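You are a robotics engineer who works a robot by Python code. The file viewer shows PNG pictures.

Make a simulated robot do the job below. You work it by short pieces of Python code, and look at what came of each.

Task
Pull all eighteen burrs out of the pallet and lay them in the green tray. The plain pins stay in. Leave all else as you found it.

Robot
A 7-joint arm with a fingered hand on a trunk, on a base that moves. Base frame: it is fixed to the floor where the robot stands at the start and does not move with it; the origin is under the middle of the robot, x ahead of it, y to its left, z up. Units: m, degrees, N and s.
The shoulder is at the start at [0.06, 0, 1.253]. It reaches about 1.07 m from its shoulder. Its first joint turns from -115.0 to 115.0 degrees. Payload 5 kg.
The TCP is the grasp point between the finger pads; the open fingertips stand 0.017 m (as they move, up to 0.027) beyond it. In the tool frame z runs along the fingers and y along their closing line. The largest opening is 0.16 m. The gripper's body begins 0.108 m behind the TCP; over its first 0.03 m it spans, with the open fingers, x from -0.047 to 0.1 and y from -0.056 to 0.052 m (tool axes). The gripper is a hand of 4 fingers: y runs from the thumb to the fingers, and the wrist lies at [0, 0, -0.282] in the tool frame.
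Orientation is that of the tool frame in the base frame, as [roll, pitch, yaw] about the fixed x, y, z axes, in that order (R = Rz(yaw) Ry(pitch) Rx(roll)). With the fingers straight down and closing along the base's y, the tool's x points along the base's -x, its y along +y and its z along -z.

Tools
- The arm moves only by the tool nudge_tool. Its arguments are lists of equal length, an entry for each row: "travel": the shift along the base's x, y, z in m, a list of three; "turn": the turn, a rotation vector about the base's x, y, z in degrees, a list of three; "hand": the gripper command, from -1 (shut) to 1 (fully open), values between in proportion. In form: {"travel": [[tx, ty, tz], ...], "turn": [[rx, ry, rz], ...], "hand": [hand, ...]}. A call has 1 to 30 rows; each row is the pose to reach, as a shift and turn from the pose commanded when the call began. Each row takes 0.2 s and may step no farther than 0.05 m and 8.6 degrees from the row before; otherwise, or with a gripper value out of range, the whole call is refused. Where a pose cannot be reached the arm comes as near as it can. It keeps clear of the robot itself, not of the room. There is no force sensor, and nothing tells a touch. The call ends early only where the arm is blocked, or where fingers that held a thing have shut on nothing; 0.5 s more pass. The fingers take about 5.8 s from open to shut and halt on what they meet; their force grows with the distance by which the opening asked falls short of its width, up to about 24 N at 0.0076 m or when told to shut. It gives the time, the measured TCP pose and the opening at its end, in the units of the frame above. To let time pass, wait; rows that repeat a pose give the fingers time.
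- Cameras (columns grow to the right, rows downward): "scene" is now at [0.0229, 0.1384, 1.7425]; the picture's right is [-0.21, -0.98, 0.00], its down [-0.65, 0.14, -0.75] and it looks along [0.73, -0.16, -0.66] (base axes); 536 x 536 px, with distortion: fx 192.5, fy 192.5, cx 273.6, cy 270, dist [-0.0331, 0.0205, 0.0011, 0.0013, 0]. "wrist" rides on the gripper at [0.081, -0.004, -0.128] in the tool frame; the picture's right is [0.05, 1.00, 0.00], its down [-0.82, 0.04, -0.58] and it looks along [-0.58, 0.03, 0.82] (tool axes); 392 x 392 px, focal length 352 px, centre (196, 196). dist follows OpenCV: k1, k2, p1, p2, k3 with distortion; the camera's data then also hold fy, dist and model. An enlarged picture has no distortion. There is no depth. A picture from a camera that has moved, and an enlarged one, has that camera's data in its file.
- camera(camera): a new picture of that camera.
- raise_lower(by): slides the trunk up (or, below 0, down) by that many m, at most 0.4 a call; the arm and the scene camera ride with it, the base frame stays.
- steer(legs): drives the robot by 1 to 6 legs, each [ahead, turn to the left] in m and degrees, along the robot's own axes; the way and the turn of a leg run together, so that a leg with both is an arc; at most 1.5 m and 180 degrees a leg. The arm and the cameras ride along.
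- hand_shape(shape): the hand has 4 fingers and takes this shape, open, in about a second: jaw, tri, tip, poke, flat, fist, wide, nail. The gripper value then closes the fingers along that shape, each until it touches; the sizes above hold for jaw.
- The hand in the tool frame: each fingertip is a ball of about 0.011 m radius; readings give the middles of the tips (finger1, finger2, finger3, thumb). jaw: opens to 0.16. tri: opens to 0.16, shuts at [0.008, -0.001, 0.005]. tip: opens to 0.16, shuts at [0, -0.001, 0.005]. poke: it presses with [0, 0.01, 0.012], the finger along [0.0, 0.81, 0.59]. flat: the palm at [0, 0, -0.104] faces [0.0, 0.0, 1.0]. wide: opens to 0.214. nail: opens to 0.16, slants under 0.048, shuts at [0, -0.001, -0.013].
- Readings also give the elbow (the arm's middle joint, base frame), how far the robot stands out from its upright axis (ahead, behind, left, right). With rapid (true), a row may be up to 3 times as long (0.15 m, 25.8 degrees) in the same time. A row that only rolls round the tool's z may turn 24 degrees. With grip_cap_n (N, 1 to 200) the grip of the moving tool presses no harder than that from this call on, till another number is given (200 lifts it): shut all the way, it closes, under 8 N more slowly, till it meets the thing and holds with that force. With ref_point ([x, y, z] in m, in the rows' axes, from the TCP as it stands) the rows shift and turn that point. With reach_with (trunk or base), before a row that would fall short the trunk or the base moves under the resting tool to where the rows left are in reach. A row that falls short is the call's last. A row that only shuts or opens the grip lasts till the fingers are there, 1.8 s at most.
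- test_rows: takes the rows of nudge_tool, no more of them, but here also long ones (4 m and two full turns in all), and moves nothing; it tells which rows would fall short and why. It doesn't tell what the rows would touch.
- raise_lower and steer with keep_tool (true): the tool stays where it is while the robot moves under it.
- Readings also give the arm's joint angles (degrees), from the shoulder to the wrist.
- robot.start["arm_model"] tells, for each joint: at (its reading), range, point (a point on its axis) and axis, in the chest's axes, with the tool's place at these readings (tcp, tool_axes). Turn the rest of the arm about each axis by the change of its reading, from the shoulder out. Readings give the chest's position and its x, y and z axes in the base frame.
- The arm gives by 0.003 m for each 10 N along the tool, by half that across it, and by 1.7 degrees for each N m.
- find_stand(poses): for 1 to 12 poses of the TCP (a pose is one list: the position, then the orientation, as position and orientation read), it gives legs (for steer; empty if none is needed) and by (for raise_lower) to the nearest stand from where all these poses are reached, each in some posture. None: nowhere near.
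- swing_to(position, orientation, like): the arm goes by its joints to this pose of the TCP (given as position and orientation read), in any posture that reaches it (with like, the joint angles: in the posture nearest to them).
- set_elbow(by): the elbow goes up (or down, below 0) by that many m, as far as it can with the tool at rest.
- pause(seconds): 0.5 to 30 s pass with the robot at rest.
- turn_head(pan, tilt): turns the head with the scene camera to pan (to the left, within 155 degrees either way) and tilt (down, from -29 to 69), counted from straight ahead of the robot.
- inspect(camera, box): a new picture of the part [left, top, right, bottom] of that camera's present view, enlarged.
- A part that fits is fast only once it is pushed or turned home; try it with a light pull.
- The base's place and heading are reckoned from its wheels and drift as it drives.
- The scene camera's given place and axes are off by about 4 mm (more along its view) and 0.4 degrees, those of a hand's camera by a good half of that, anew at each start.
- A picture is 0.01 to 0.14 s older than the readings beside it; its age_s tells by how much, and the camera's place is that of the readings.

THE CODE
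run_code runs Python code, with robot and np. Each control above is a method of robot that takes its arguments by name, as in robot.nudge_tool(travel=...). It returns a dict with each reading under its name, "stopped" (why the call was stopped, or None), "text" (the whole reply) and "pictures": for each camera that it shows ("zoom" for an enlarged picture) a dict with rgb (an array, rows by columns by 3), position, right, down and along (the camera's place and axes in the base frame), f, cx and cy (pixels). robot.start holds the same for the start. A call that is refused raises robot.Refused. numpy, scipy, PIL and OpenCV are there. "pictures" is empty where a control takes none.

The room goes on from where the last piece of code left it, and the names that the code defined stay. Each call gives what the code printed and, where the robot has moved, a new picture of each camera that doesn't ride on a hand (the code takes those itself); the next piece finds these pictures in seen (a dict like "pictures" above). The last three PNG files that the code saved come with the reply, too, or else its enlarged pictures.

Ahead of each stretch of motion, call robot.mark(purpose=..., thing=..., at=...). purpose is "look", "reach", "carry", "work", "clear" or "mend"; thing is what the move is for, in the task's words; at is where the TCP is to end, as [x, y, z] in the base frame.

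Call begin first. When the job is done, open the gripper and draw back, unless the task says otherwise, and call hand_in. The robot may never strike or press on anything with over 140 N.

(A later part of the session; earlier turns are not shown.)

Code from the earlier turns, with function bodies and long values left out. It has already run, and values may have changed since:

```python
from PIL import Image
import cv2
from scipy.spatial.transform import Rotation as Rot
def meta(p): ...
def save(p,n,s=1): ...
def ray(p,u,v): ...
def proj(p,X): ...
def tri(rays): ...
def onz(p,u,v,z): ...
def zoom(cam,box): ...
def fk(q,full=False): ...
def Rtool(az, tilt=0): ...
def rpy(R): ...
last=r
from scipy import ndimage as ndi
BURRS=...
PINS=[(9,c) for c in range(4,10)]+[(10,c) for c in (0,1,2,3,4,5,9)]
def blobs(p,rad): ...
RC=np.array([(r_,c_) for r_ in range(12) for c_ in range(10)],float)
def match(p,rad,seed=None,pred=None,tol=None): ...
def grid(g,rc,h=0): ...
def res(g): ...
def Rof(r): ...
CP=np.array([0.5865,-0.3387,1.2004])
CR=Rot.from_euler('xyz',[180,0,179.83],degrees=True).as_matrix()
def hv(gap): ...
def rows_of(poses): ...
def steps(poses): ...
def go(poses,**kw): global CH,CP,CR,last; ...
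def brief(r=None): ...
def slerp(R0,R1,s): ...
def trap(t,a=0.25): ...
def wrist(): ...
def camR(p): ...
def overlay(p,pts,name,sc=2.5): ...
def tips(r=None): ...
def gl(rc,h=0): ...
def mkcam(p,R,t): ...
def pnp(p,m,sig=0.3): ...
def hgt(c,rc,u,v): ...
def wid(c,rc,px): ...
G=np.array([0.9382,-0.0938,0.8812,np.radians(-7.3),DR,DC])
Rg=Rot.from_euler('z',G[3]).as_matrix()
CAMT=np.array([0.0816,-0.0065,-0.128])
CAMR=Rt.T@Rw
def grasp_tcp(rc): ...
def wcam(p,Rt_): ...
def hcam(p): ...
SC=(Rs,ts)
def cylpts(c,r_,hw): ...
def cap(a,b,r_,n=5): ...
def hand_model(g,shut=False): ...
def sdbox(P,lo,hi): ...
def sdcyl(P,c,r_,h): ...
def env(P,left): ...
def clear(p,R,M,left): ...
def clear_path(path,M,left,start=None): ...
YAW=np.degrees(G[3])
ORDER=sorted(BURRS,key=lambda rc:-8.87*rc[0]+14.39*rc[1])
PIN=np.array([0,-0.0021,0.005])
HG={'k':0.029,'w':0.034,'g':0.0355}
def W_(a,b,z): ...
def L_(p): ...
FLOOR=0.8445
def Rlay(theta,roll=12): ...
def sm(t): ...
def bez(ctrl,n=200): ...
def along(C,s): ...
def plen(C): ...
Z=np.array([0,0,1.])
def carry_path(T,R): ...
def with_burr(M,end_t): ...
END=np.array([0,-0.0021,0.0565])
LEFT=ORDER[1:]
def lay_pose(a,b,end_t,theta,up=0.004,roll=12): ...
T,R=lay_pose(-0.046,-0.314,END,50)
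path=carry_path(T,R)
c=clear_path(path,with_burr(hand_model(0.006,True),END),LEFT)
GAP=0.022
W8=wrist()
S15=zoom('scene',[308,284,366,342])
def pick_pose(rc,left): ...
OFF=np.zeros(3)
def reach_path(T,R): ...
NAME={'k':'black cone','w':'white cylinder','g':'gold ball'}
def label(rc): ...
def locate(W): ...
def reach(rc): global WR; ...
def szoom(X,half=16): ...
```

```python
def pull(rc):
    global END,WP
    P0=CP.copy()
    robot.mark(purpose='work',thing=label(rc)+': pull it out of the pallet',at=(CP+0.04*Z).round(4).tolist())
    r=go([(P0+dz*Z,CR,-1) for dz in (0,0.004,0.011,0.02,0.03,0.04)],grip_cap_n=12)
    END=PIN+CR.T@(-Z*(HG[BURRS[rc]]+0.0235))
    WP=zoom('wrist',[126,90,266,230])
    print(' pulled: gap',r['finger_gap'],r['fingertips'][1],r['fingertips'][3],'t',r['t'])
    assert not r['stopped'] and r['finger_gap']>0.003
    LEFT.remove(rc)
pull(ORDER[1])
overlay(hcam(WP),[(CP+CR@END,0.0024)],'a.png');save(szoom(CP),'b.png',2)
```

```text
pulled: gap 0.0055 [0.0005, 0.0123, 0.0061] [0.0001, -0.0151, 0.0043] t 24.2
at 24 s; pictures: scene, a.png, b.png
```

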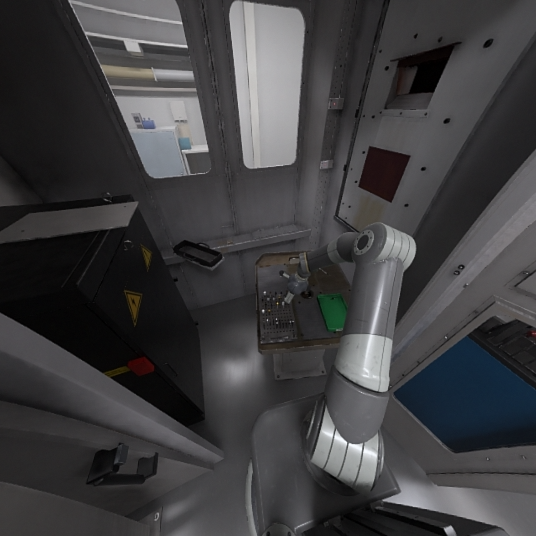

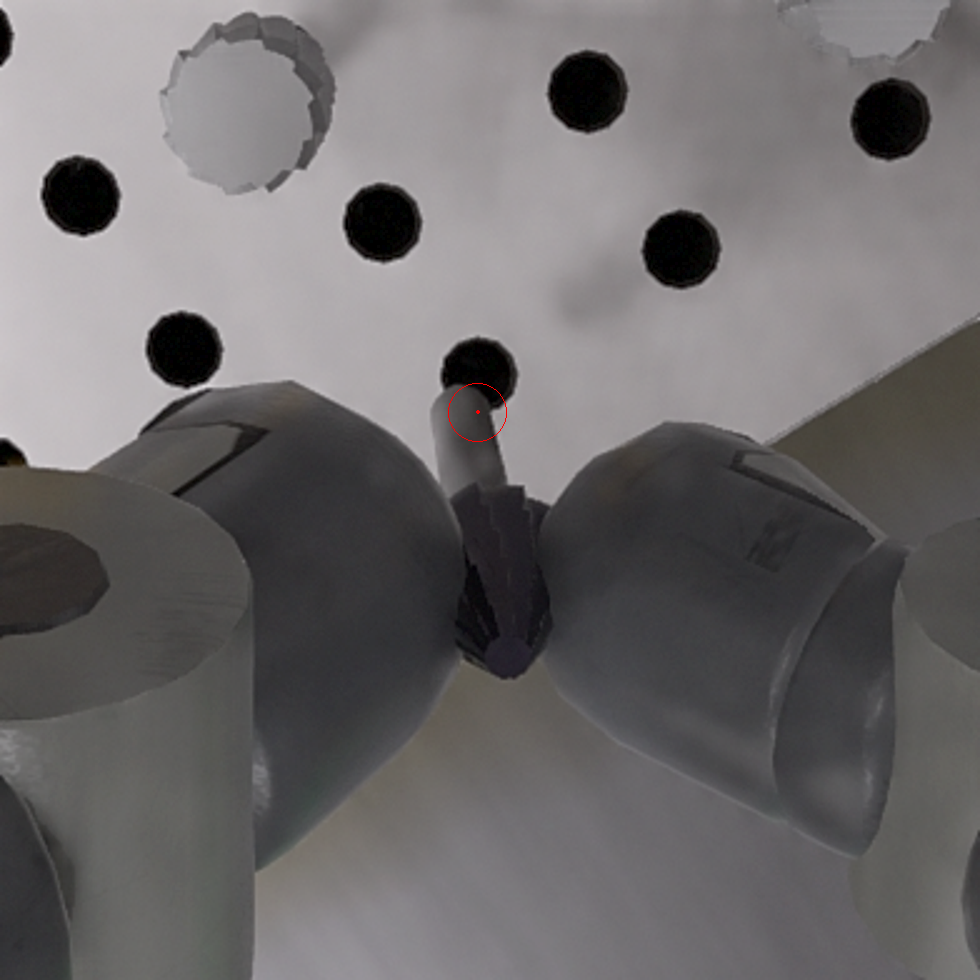

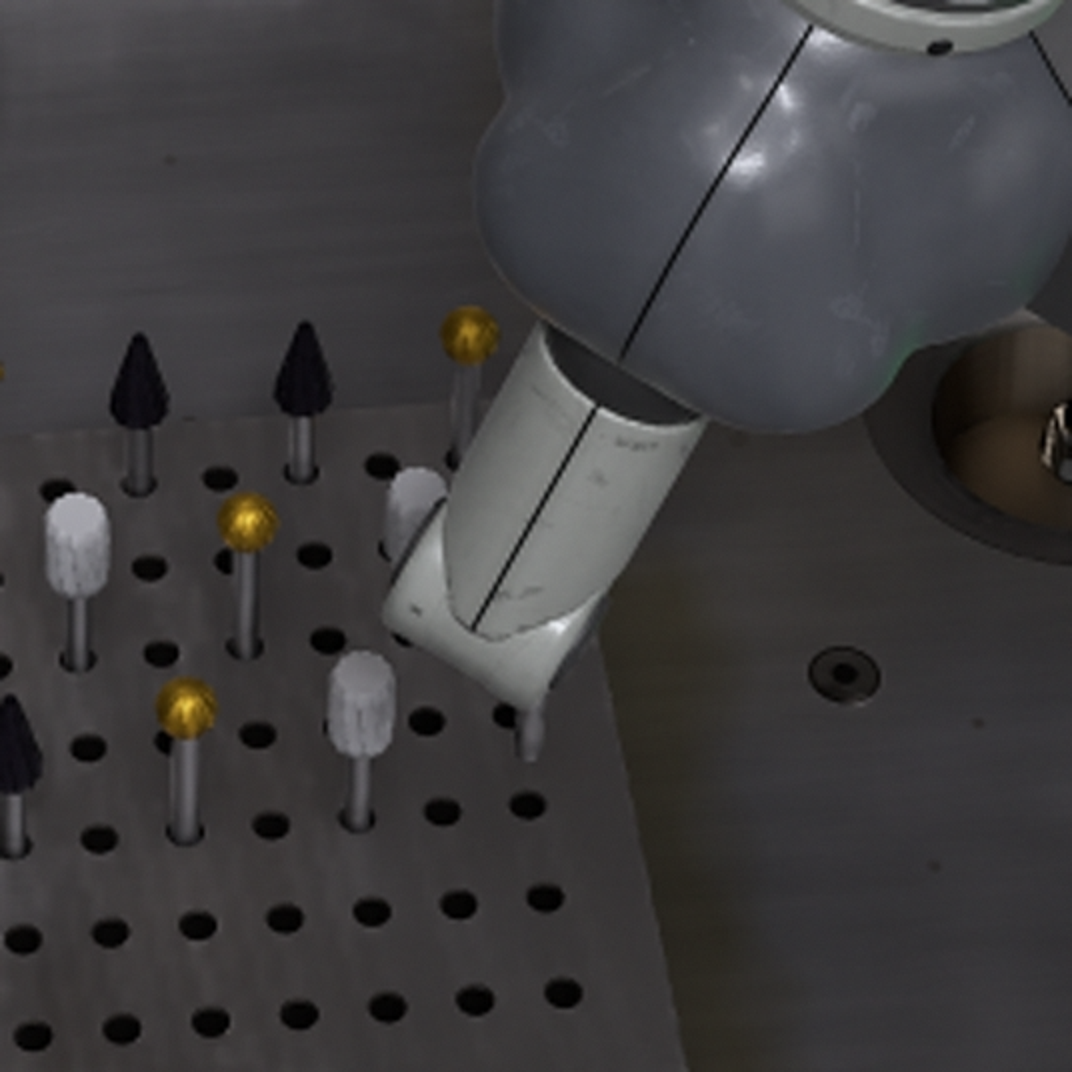

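```python
FLOOR=0.8435;PIN=np.array([0,-0.0016,0.005])
def lay(rc,a,b,up=0.004,low=15):
    global WL,SL
    for th in (48,45,42,39,36,33,30):
        T,R=lay_pose(a,b,END,th,up);M=hand_model(GAP);c2=clear(T,R,M,LEFT)
        zmin=min(((T+S[:,:3]@R.T)[:,2]-S[:,3]).min() for S in M.values())
        if min(v[0] for v in c2.values())>=4 and c2['camera'][0]>10 and (zmin-FLOOR)*1e3>=low: break
    else: raise Exception(c2)
    path=carry_path(T,R);c=clear_path(path,with_burr(hand_model(0.007,True),END),LEFT);st=steps(path)
    k=min((j for j in c if j!='burr'),key=lambda j:c[j][0])
    print(' lay tilt',th,'pinch',L_(T+R@PIN).round(3),'rows',len(path),np.round(st,3),'least',k,c[k],'burr',c['burr'])
    assert c[k][0]>3 and c['burr'][0]>0 and st[0]<0.05 and st[1]<8.6
    robot.mark(purpose='carry',thing=label(rc)+' to the green tray',at=T.round(4).tolist())
    r=go(path);assert not r['stopped'] and r['finger_gap']>0.003
    robot.mark(purpose='clear',thing=label(rc)+' in the green tray',at=CP.round(4).tolist())
    r=go([(CP.copy(),CR,hv(GAP))]);print(' let go: gap',r['finger_gap'],'t',r['t'],'q',r['joint angles'])
    WL=wrist();SL=zoom('scene',[308,284,366,342])
def carry_path(T,R):
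    p0=CP+CR@PIN;p1=T+R@PIN;h=p1-p0;h[2]=0;u=h/np.linalg.norm(h);ang=np.degrees(Rot.from_matrix(R@CR.T).magnitude())
    C=bez([p0,p0+0.05*Z+0.025*u,p1+0.09*Z-0.02*u,p1]);n=int(np.clip(max(np.ceil(plen(C)/0.027),np.ceil(ang/6.2)),11,22));out=[]
    for i in range(1,n+1):
        s=sm(i/n)*0.6+trap(i/n,0.3)*0.4;Ri=slerp(CR,R,trap(i/n,0.25));out.append((along(C,s)-Ri@PIN,Ri,-1))
    return out
def reach_path(T,R):
    p0=CP+CR@PIN;p1=T+R@PIN;h=p1-p0;h[2]=0;u=h/np.linalg.norm(h);ang=np.degrees(Rot.from_matrix(R@CR.T).magnitude())
    top=p1+0.036*Z
    C=bez([p0,p0+0.085*Z+0.015*u,top+0.05*Z-0.03*u,top+0.04*Z,top]);Lc=plen(C);n=int(np.clip(max(np.ceil(Lc/0.028),np.ceil(ang/6.4+1)),12,24));out=[]
    v1=0.015*n/Lc
    for i in range(1,n+1):
        t=i/n;s=(3*t*t-2*t**3)+v1*(t**3-t*t)+0.15*(t**3-2*t*t+t)
        Ri=slerp(CR,R,trap(i/(n-0.7),0.22));out.append((along(C,s)-Ri@PIN,Ri,hv(GAP)))
    for dz in (0.023,0.012,0.004,0): out.append((T+dz*Z,R,hv(GAP)))
    return out
lay(ORDER[1],-0.052,-0.316)
save(WL,'a.png',2);save(SL,'b.png',1.5)
```

```text
lay tilt 42 pinch [-0.052 -0.272  0.876] rows 12 [0.038 6.814] least finger (9.8, 'rim', 11) burr (1.3, 'floor', 11)
 let go: gap 0.0219 t 28.6 q [9.5, 64.1, -8.1, 81.8, -72.4, 48.6, 42.3]
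at 29 s; pictures: scene, a.png, b.png
```

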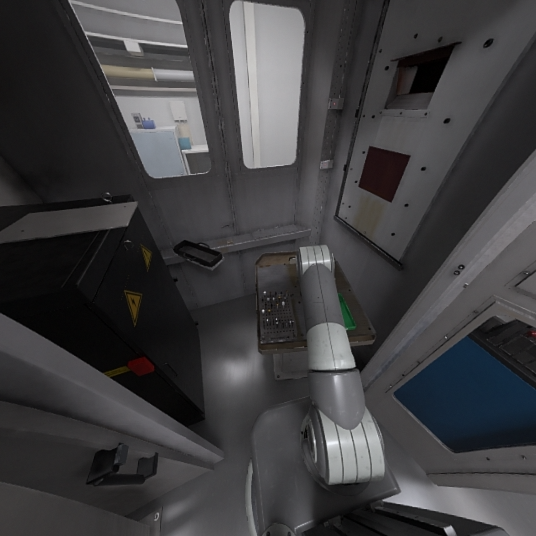

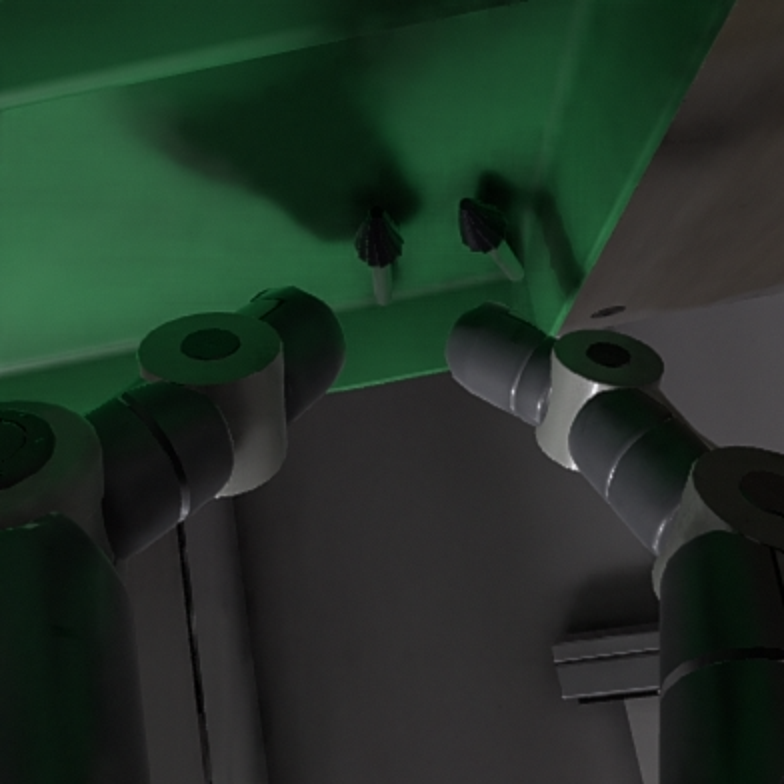

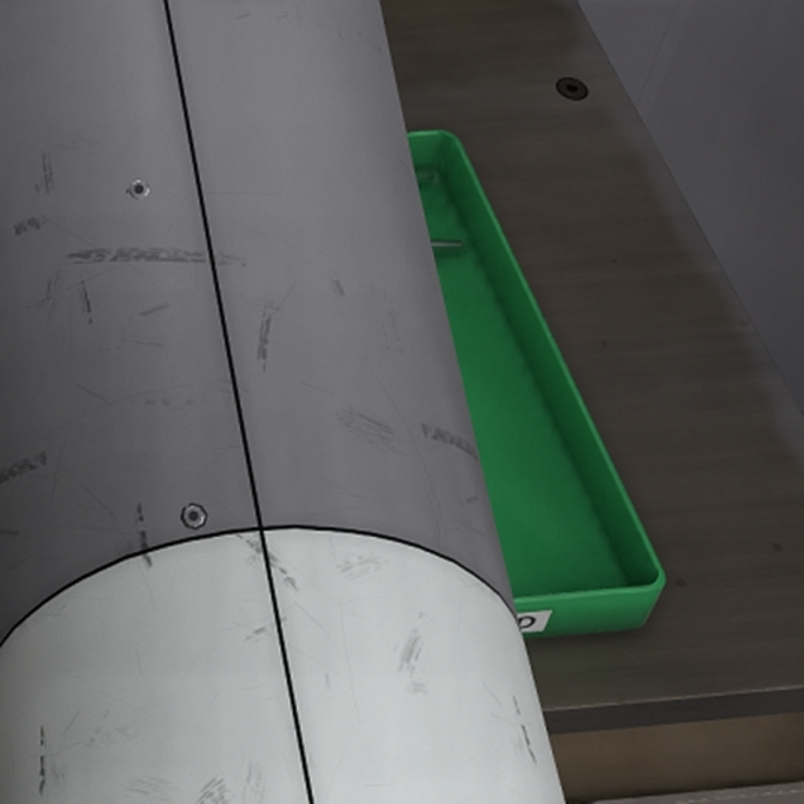

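```python
ERRS=[]
def take(rc):
    err=reach(rc);ERRS.append(err)
    save(WR,'a.png',2)
    assert err is not None and np.linalg.norm(err[:2])<0.0017 and abs(err[2])<0.002,'off centre'
    pull(rc);overlay(hcam(WP),[(CP+CR@END,0.0024)],'b.png',2)
take(ORDER[2]);save(zoom('scene',[252,260,366,350]),'c.png',2)
```

```text
burr 3 of 18 (white cylinder) (4, 2) angle 43 room 4.7 rows 17 [0.036 6.7  ] least thumb (3.4, (4, 2), 15)
 err base mm [-0.1 -0.8  0.8] tool [-0.4  0.5 -0.9] (36, 0.11, array([ 0.04,  0.16, -0.19])) q [31.0, 48.7, 26.7, 101.1, -25.4, 29.5, 44.3]
 pulled: gap 0.008 [-0.0004, 0.0118, 0.0056] [0.0006, -0.0171, 0.0046] t 34.7
at 35 s; pictures: scene, a.png, b.png, c.png
```

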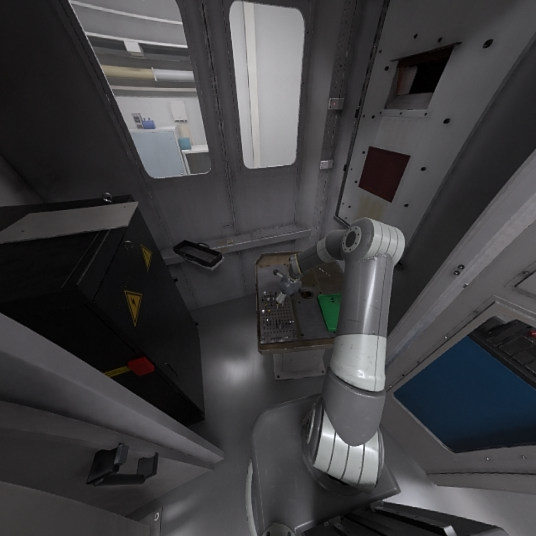

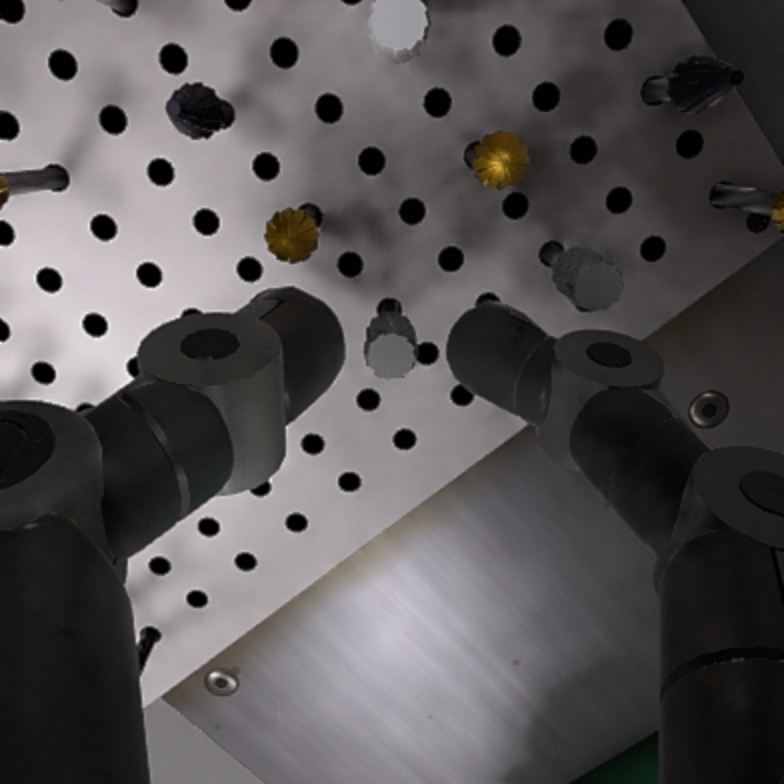

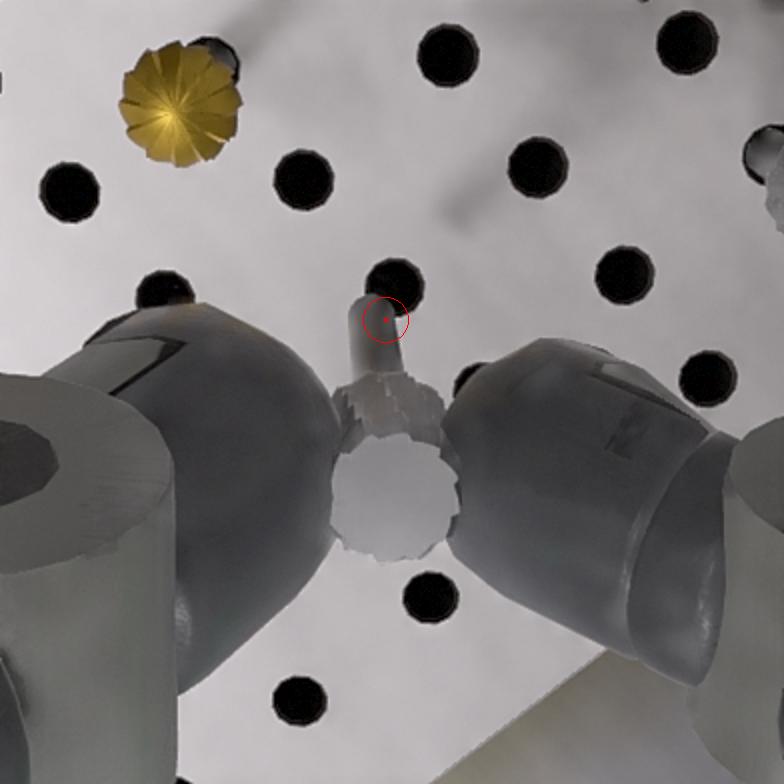

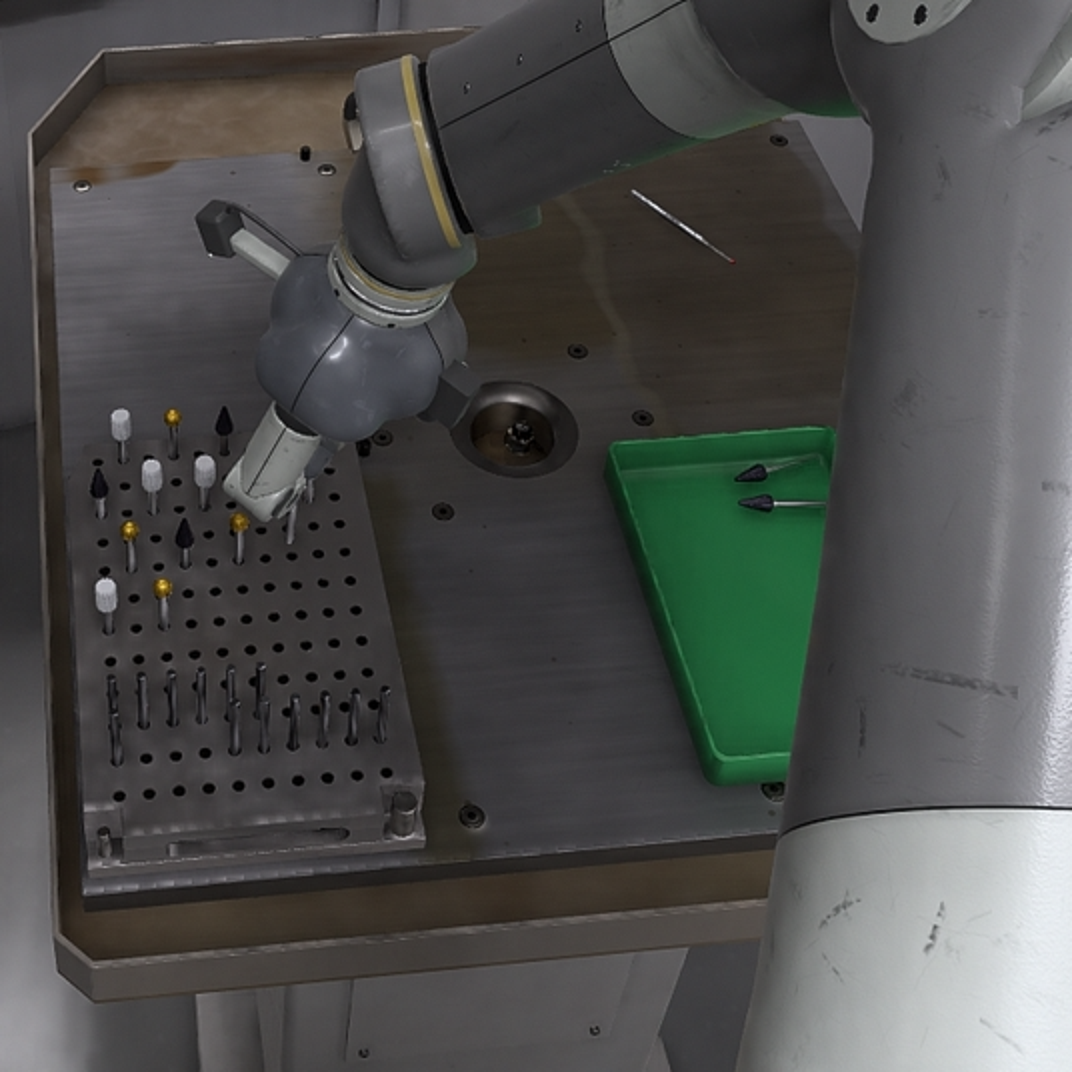

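```python
OFF=np.array([0,0.0003,-0.0007])
def sheet(ps,name):
    ims=[Image.fromarray(p['rgb']).resize((560,560),Image.BICUBIC).point(lambda v:int(255*(v/255)**0.8)) for p in ps]
    S=Image.new('RGB',(560*len(ims),560))
    for i,im in enumerate(ims): S.paste(im,(560*i,0))
    S.save(name)
def take(rc):
    err=reach(rc);ERRS.append(err)
    if not(err is not None and np.linalg.norm(err[:2])<0.0017 and abs(err[2])<0.002):
        save(WR,'a.png',2);raise Exception('off centre')
    pull(rc);sheet([WL,WR,WP],'a.png')
def overview():
    global OV
    OV=zoom('scene',[252,260,366,350]);save(OV,'c.png',2)
lay(ORDER[2],-0.070,-0.316);take(ORDER[3]);overview()
```

```text
lay tilt 45 pinch [-0.07  -0.266  0.876] rows 13 [0.038 6.848] least thumb (16.3, 'floor', 12) burr (1.3, 'floor', 12)
 let go: gap 0.0226 t 39.3 q [6.2, 64.1, -10.3, 85.1, -74.4, 49.2, 47.0]
burr 4 of 18 (white cylinder) (2, 1) angle 41 room 5.7 rows 17 [0.034 6.88 ] least thumb (3.6, (2, 1), 15)
 err base mm [0.1 0.7 0.1] tool [ 0.5 -0.5  0.1] (22, 0.09, array([-0.09,  0.12, -0.09])) q [30.9, 53.2, 27.0, 91.5, -26.5, 36.2, 37.6]
 pulled: gap 0.0087 [-0.0001, 0.0125, 0.0068] [-0.0001, -0.0168, 0.0035] t 45.6
at 46 s; pictures: scene, a.png, c.png
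```

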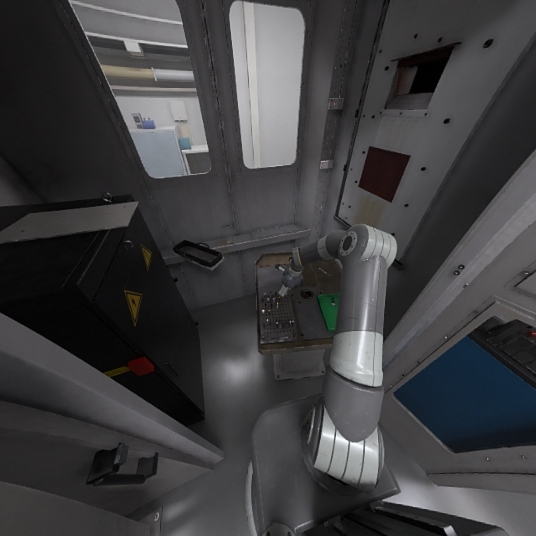

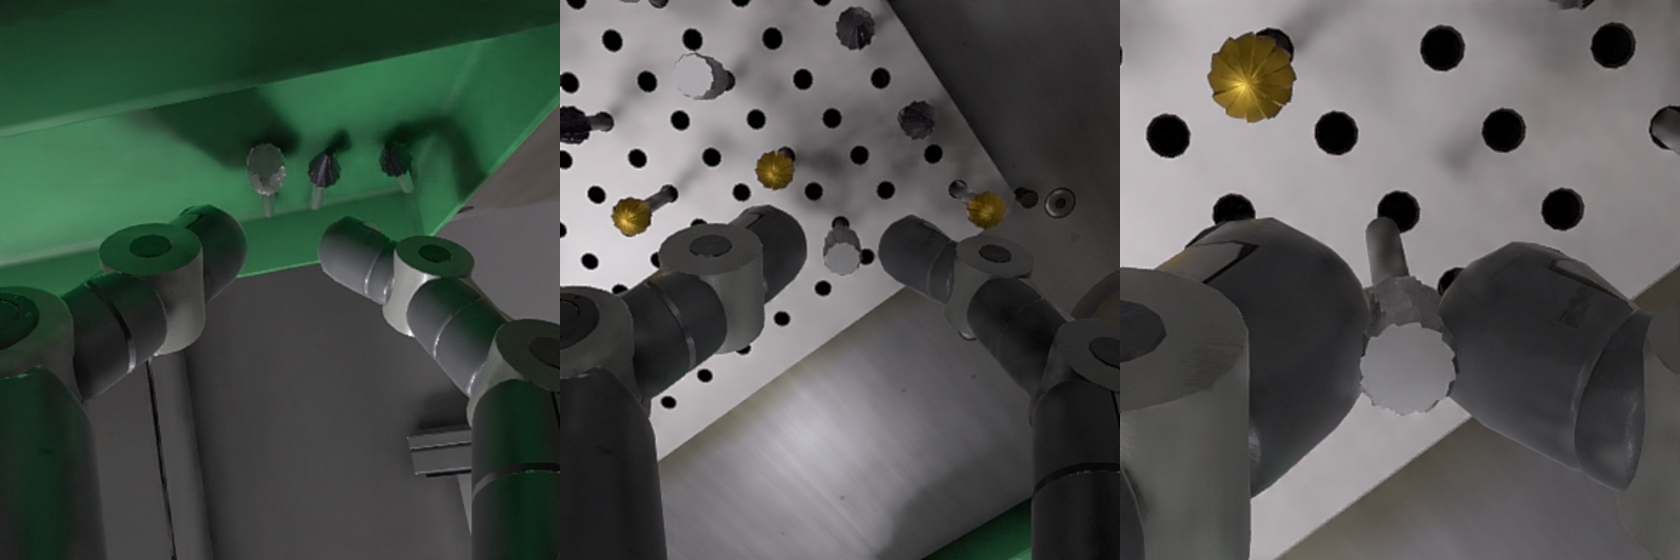

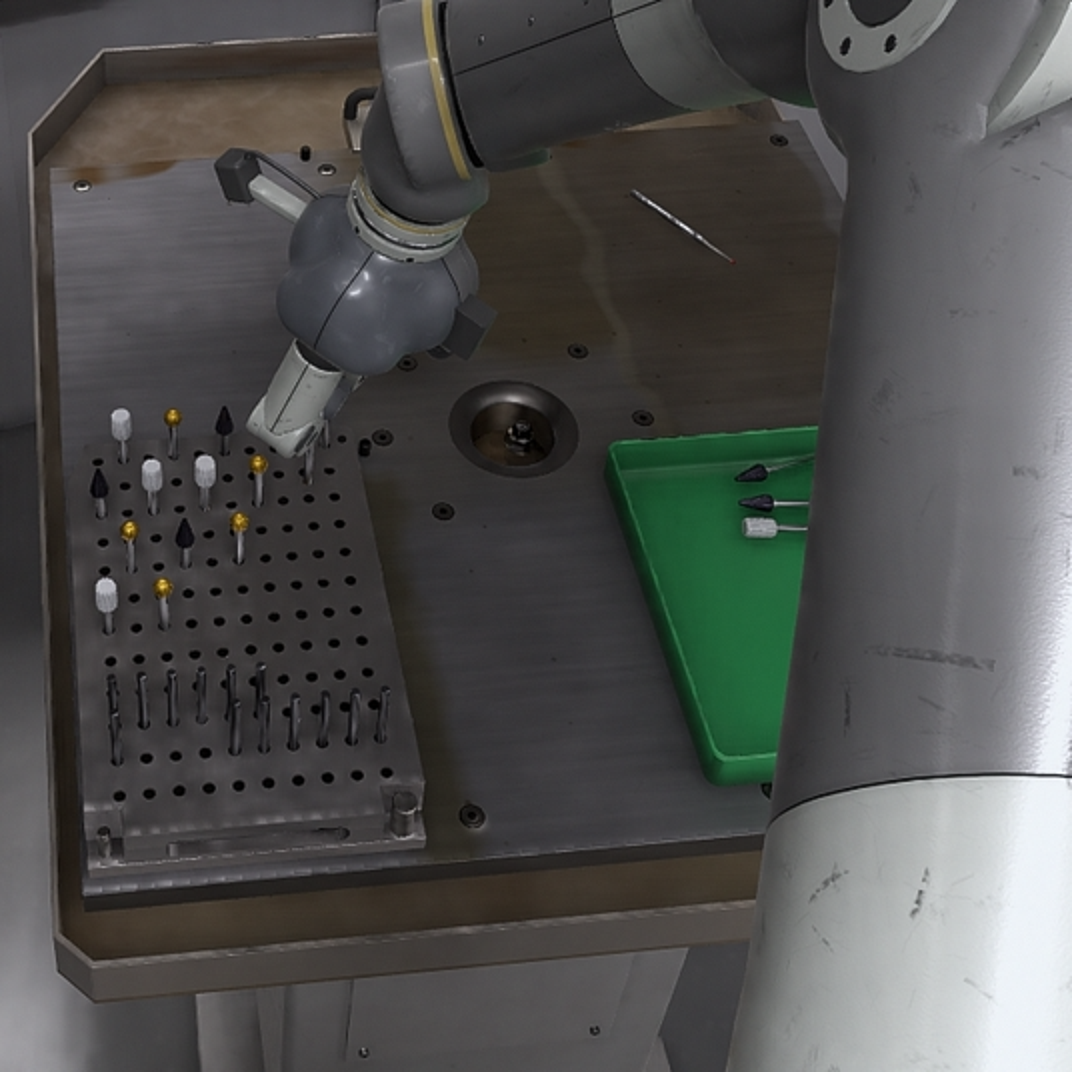

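```python
OFF=np.array([0,0.0,-0.0007])
lay(ORDER[3],-0.087,-0.316);take(ORDER[4]);overview()
```

```text
lay tilt 45 pinch [-0.087 -0.266  0.876] rows 13 [0.036 6.77 ] least thumb (16.3, 'floor', 12) burr (1.3, 'floor', 12)
 let go: gap 0.0213 t 50.1 q [5.4, 62.7, -11.5, 89.0, -75.3, 47.3, 50.3]
burr 5 of 18 (gold ball) (0, 0) angle 35 room 7.5 rows 16 [0.036 7.259] least thumb (3.4, (0, 0), 15)
 err base mm [-0.8  0.3 -0.4] tool [-0.4 -0.8  0.3] (12, 0.08, array([0.05, 0.26, 0.06])) q [30.5, 58.7, 27.2, 79.4, -27.0, 45.7, 24.6]
 pulled: gap 0.0086 [0.0, 0.0125, 0.0061] [0.0003, -0.0167, 0.0028] t 56.3
at 56 s; pictures: scene, a.png, c.png
```

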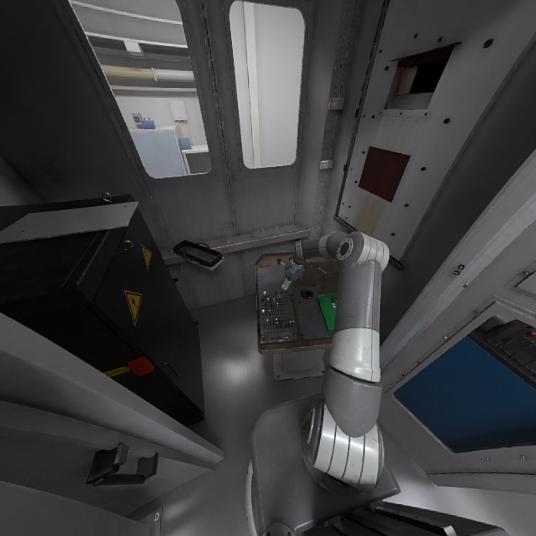

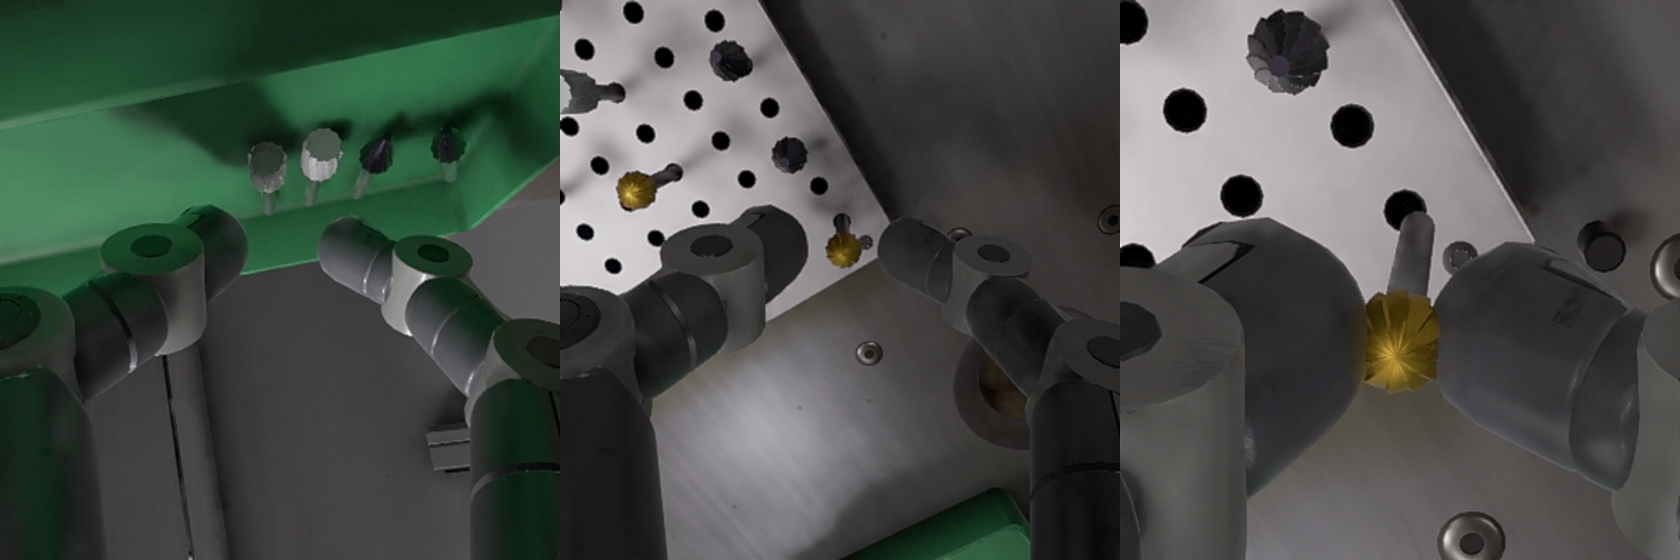

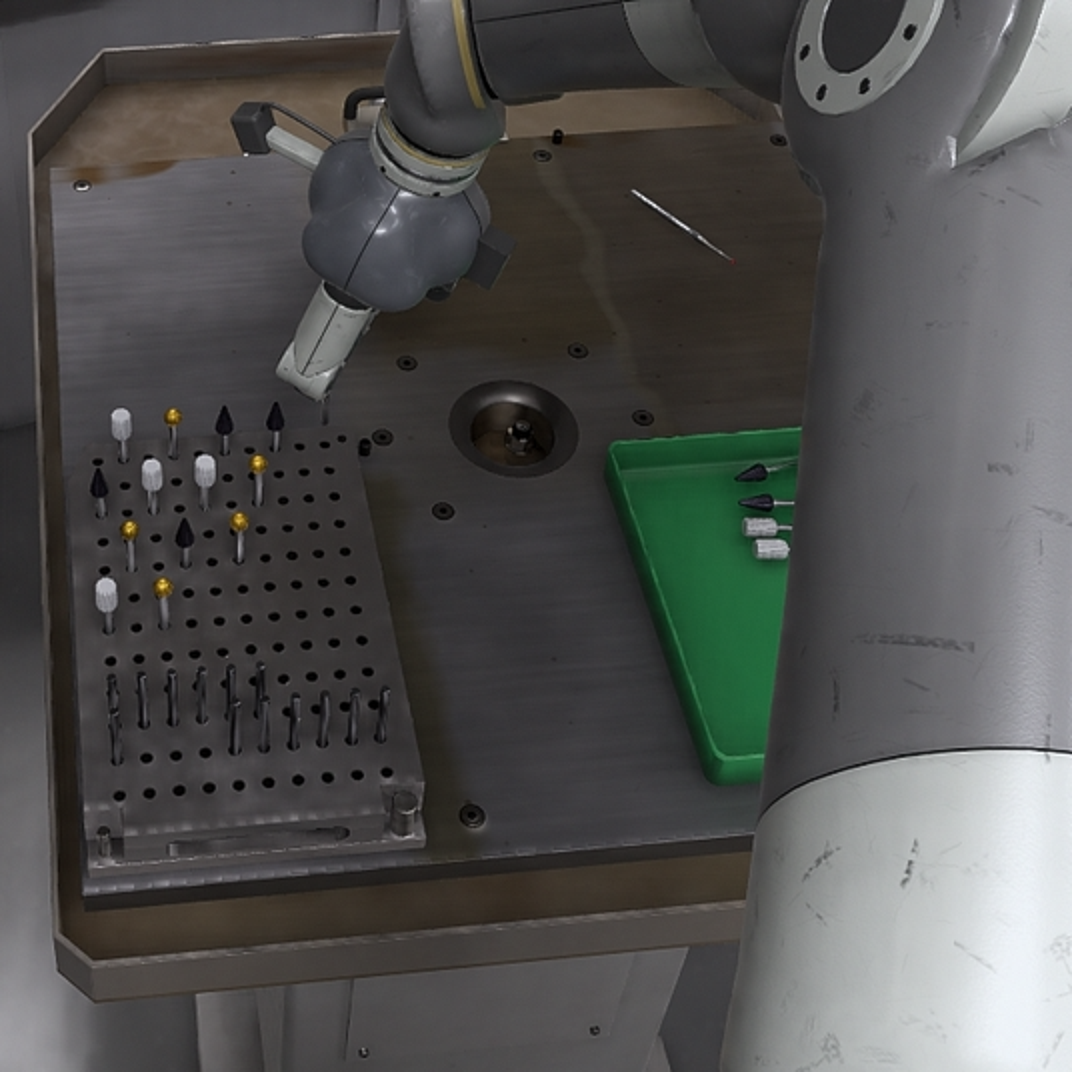

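```python
OFF=np.array([0.0002,0.0,-0.0005])
lay(ORDER[4],-0.105,-0.316);take(ORDER[5]);overview()
```

```text
lay tilt 45 pinch [-0.105 -0.265  0.876] rows 13 [0.036 6.562] least spare (9.4, 'rim', 12) burr (1.3, 'floor', 12)
 let go: gap 0.0219 t 60.8 q [4.1, 61.4, -12.8, 92.8, -75.8, 45.2, 53.6]
burr 6 of 18 (gold ball) (4, 4) angle 43 room 6.8 rows 18 [0.035 6.436] least thumb (3.3, (4, 4), 17)
 err base mm [-0.  -0.4 -0.2] tool [-0.3  0.3  0.1] (47, 0.1, array([-0.13,  0.07, -0.01])) q [26.4, 48.2, 25.2, 101.3, -24.5, 28.4, 47.4]
 pulled: gap 0.0088 [0.0004, 0.0121, 0.0065] [-0.0002, -0.0169, 0.0034] t 67.4
at 67 s; pictures: scene, a.png, c.png
```

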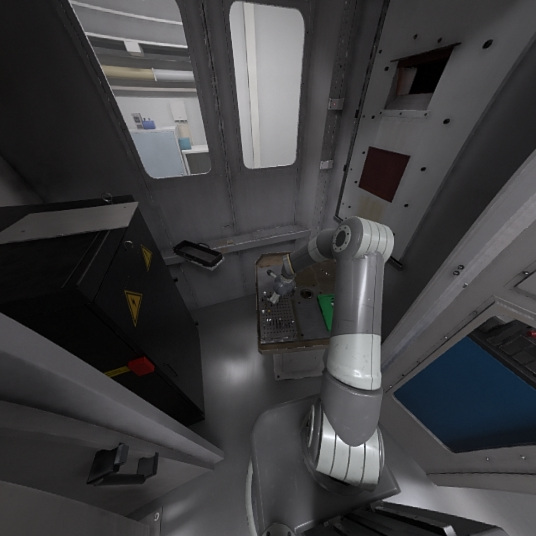

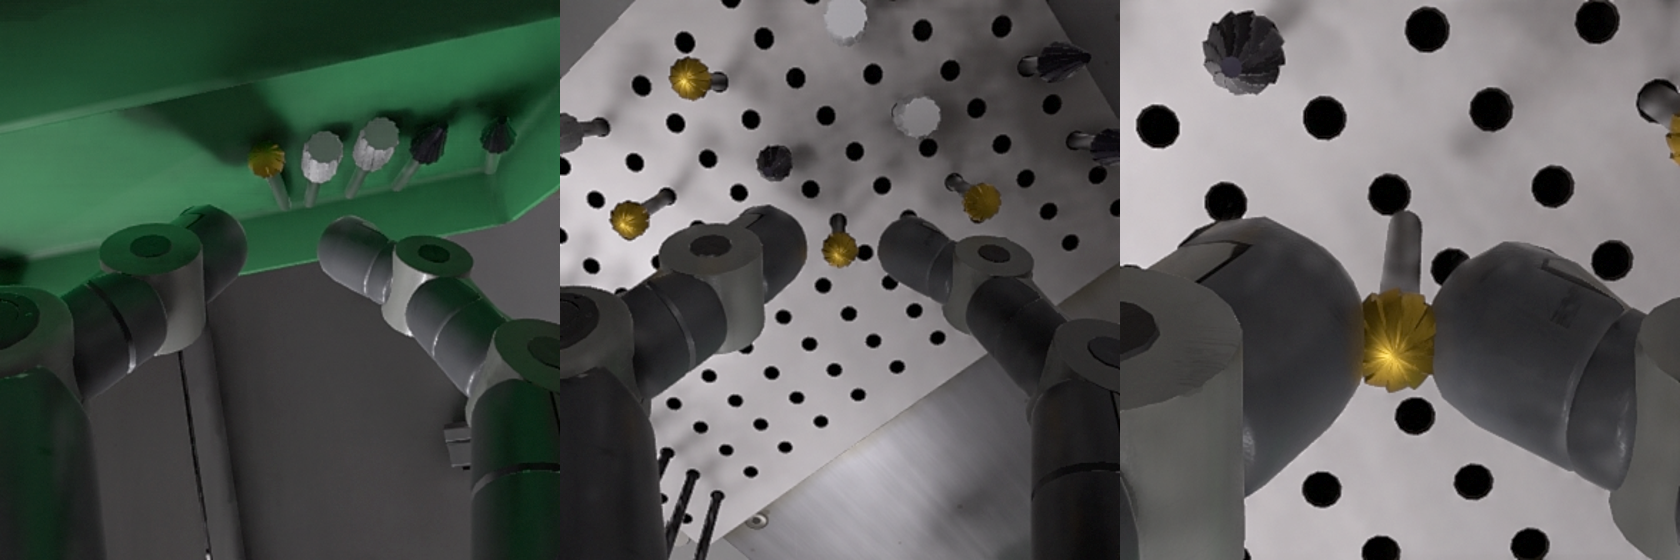

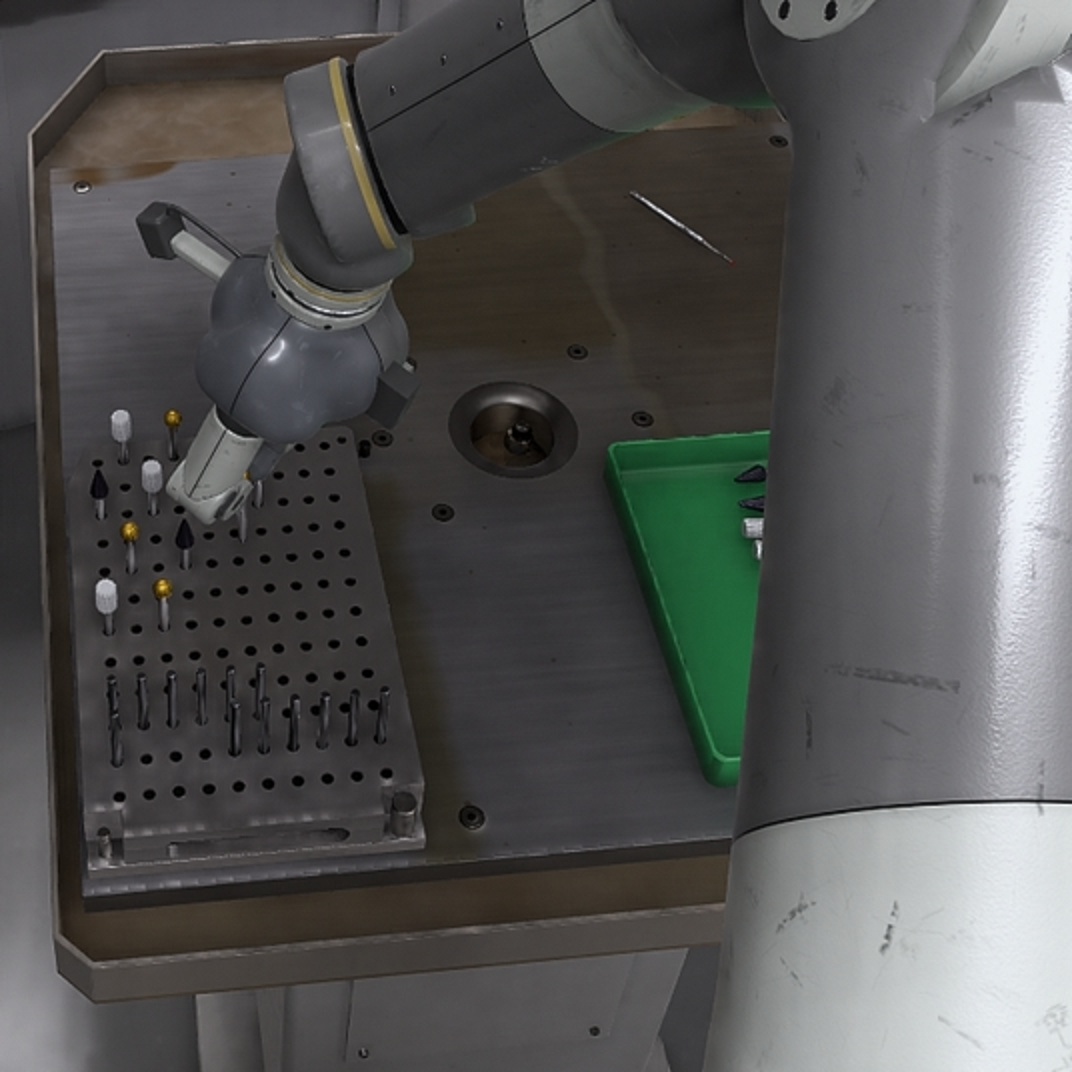

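```python
def lay_plan(a,b,up=0.004,low=15):
    M=hand_model(GAP)
    for th in (48,45,42,39,36,33,30):
        for roll in (12,15,18):
            T,R=lay_pose(a,b,END,th,up,roll);c2=clear(T,R,M,LEFT)
            zmin=min(((T+S[:,:3]@R.T)[:,2]-S[:,3]).min() for S in M.values())
            if min(v[0] for v in c2.values())>=4.5 and c2['camera'][0]>10 and (zmin-FLOOR)*1e3>=low: return th,roll,T,R
    raise Exception(c2)
def lay(rc,a,b,up=0.004,low=15):
    global WL,SL
    th,roll,T,R=lay_plan(a,b,up,low)
    path=carry_path(T,R);c=clear_path(path,with_burr(hand_model(0.007,True),END),LEFT);st=steps(path)
    k=min((j for j in c if j!='burr'),key=lambda j:c[j][0])
    print(' lay tilt',th,roll,'pinch',L_(T+R@PIN).round(3),'rows',len(path),np.round(st,3),'least',k,c[k],'burr',c['burr'],'camera',c['camera'])
    assert c[k][0]>3 and c['burr'][0]>0 and st[0]<0.05 and st[1]<8.6
    robot.mark(purpose='carry',thing=label(rc)+' to the green tray',at=T.round(4).tolist())
    r=go(path);assert not r['stopped'] and r['finger_gap']>0.003
    robot.mark(purpose='clear',thing=label(rc)+' in the green tray',at=CP.round(4).tolist())
    r=go([(CP.copy(),CR,hv(GAP))]);print(' let go: gap',r['finger_gap'],'t',r['t'],'q',r['joint angles'])
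    WL=wrist();SL=zoom('scene',[252,260,366,350])
lay(ORDER[5],-0.122,-0.316);take(ORDER[6]);save(SL,'c.png',2)
```

```text
lay tilt 42 15 pinch [-0.122 -0.266  0.879] rows 14 [0.038 6.006] least spare (9.6, 'rim', 13) burr (1.3, 'floor', 13) camera (42.7, 'floor', 13)
 let go: gap 0.0228 t 72.1 q [3.4, 59.0, -14.7, 97.9, -76.1, 39.4, 61.5]
burr 7 of 18 (gold ball) (2, 3) angle 38 room 6.4 rows 18 [0.035 5.918] least thumb (3.3, (2, 3), 17)
 err base mm [-0.7 -0.4 -0.3] tool [-0.8 -0.2  0.1] (34, 0.1, array([ 0.31,  0.12, -0.05])) q [27.6, 52.9, 26.0, 91.2, -24.1, 36.3, 35.3]
 pulled: gap 0.008 [0.0006, 0.012, 0.0061] [-0.0004, -0.0171, 0.005] t 78.7
at 79 s; pictures: scene, a.png, c.png
```

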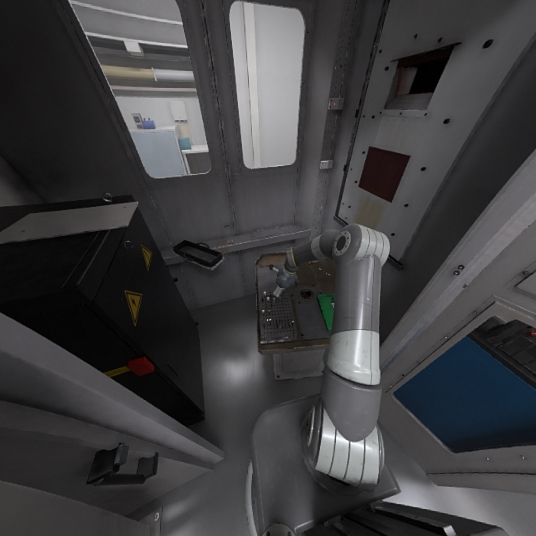

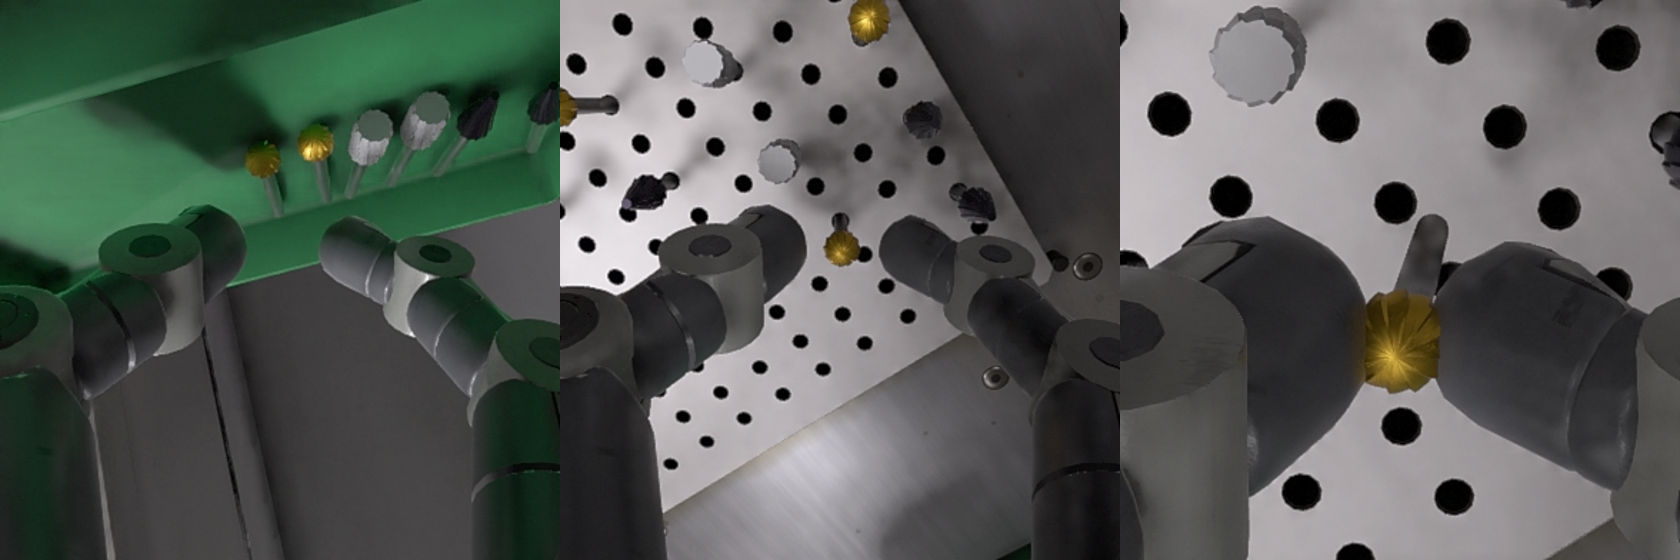

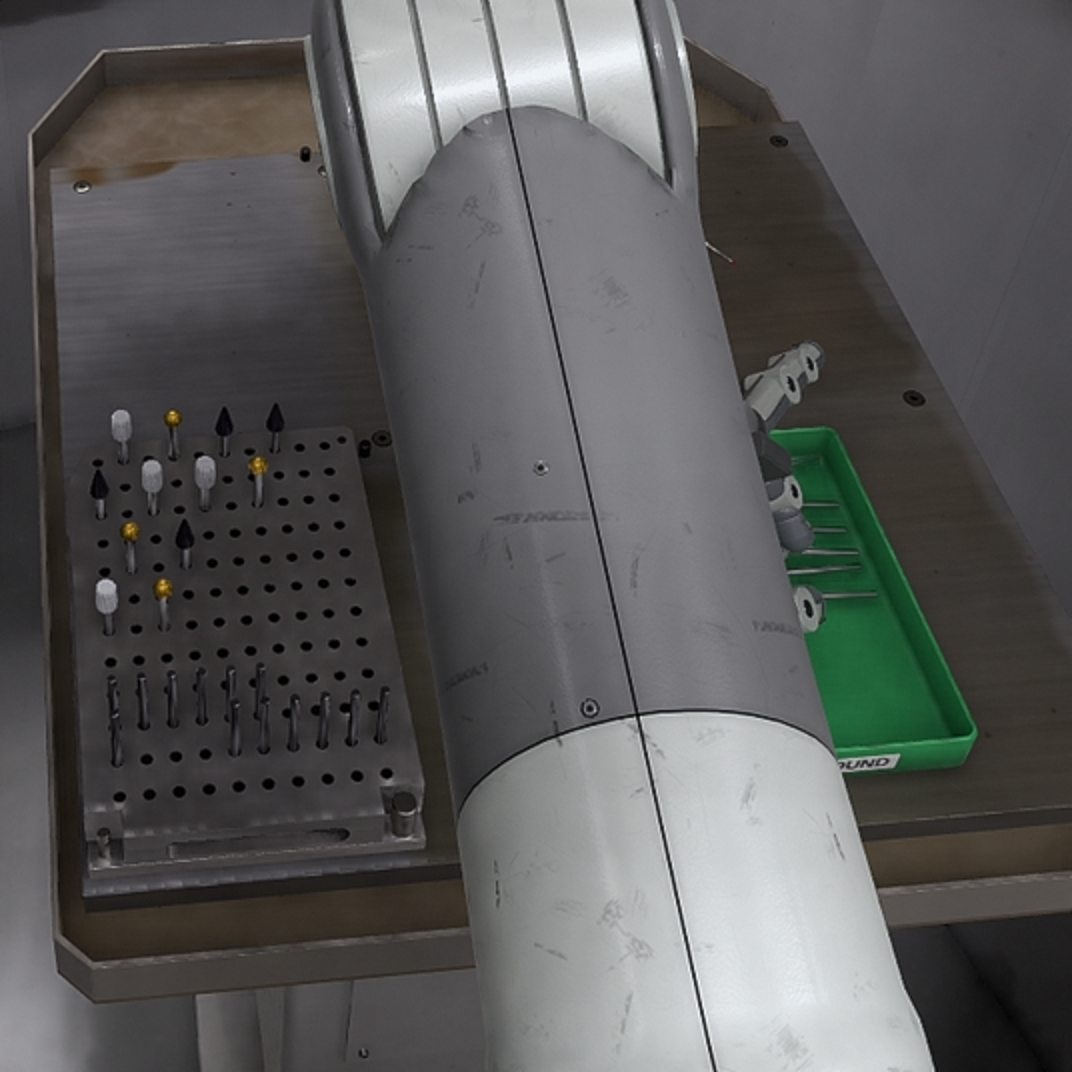

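```python
OFF=np.array([0.0006,0.0001,-0.0004])
lay(ORDER[6],-0.140,-0.316);take(ORDER[7]);save(SL,'c.png',1.5)
```

```text
lay tilt 42 12 pinch [-0.14  -0.266  0.879] rows 14 [0.038 5.916] least spare (6.9, 'rim', 13) burr (1.3, 'floor', 13) camera (44.6, 'floor', 13)
 let go: gap 0.0221 t 83.3 q [4.2, 57.4, -14.0, 100.5, -77.1, 39.7, 58.8]
burr 8 of 18 (black cone) (0, 2) angle 35 room 7.5 rows 18 [0.035 5.892] least thumb (3.6, (0, 2), 17)
 err base mm [-0.   1.5 -0. ] tool [ 1.  -1.   0.3] (16, 0.09, array([ 0.07,  0.38, -0.12])) q [27.2, 59.0, 26.5, 79.7, -26.5, 44.3, 27.9]
 pulled: gap 0.0068 [0.0003, 0.0105, 0.0062] [-0.0001, -0.0157, 0.0029] t 90.0
at 90 s; pictures: scene, a.png, c.png
```

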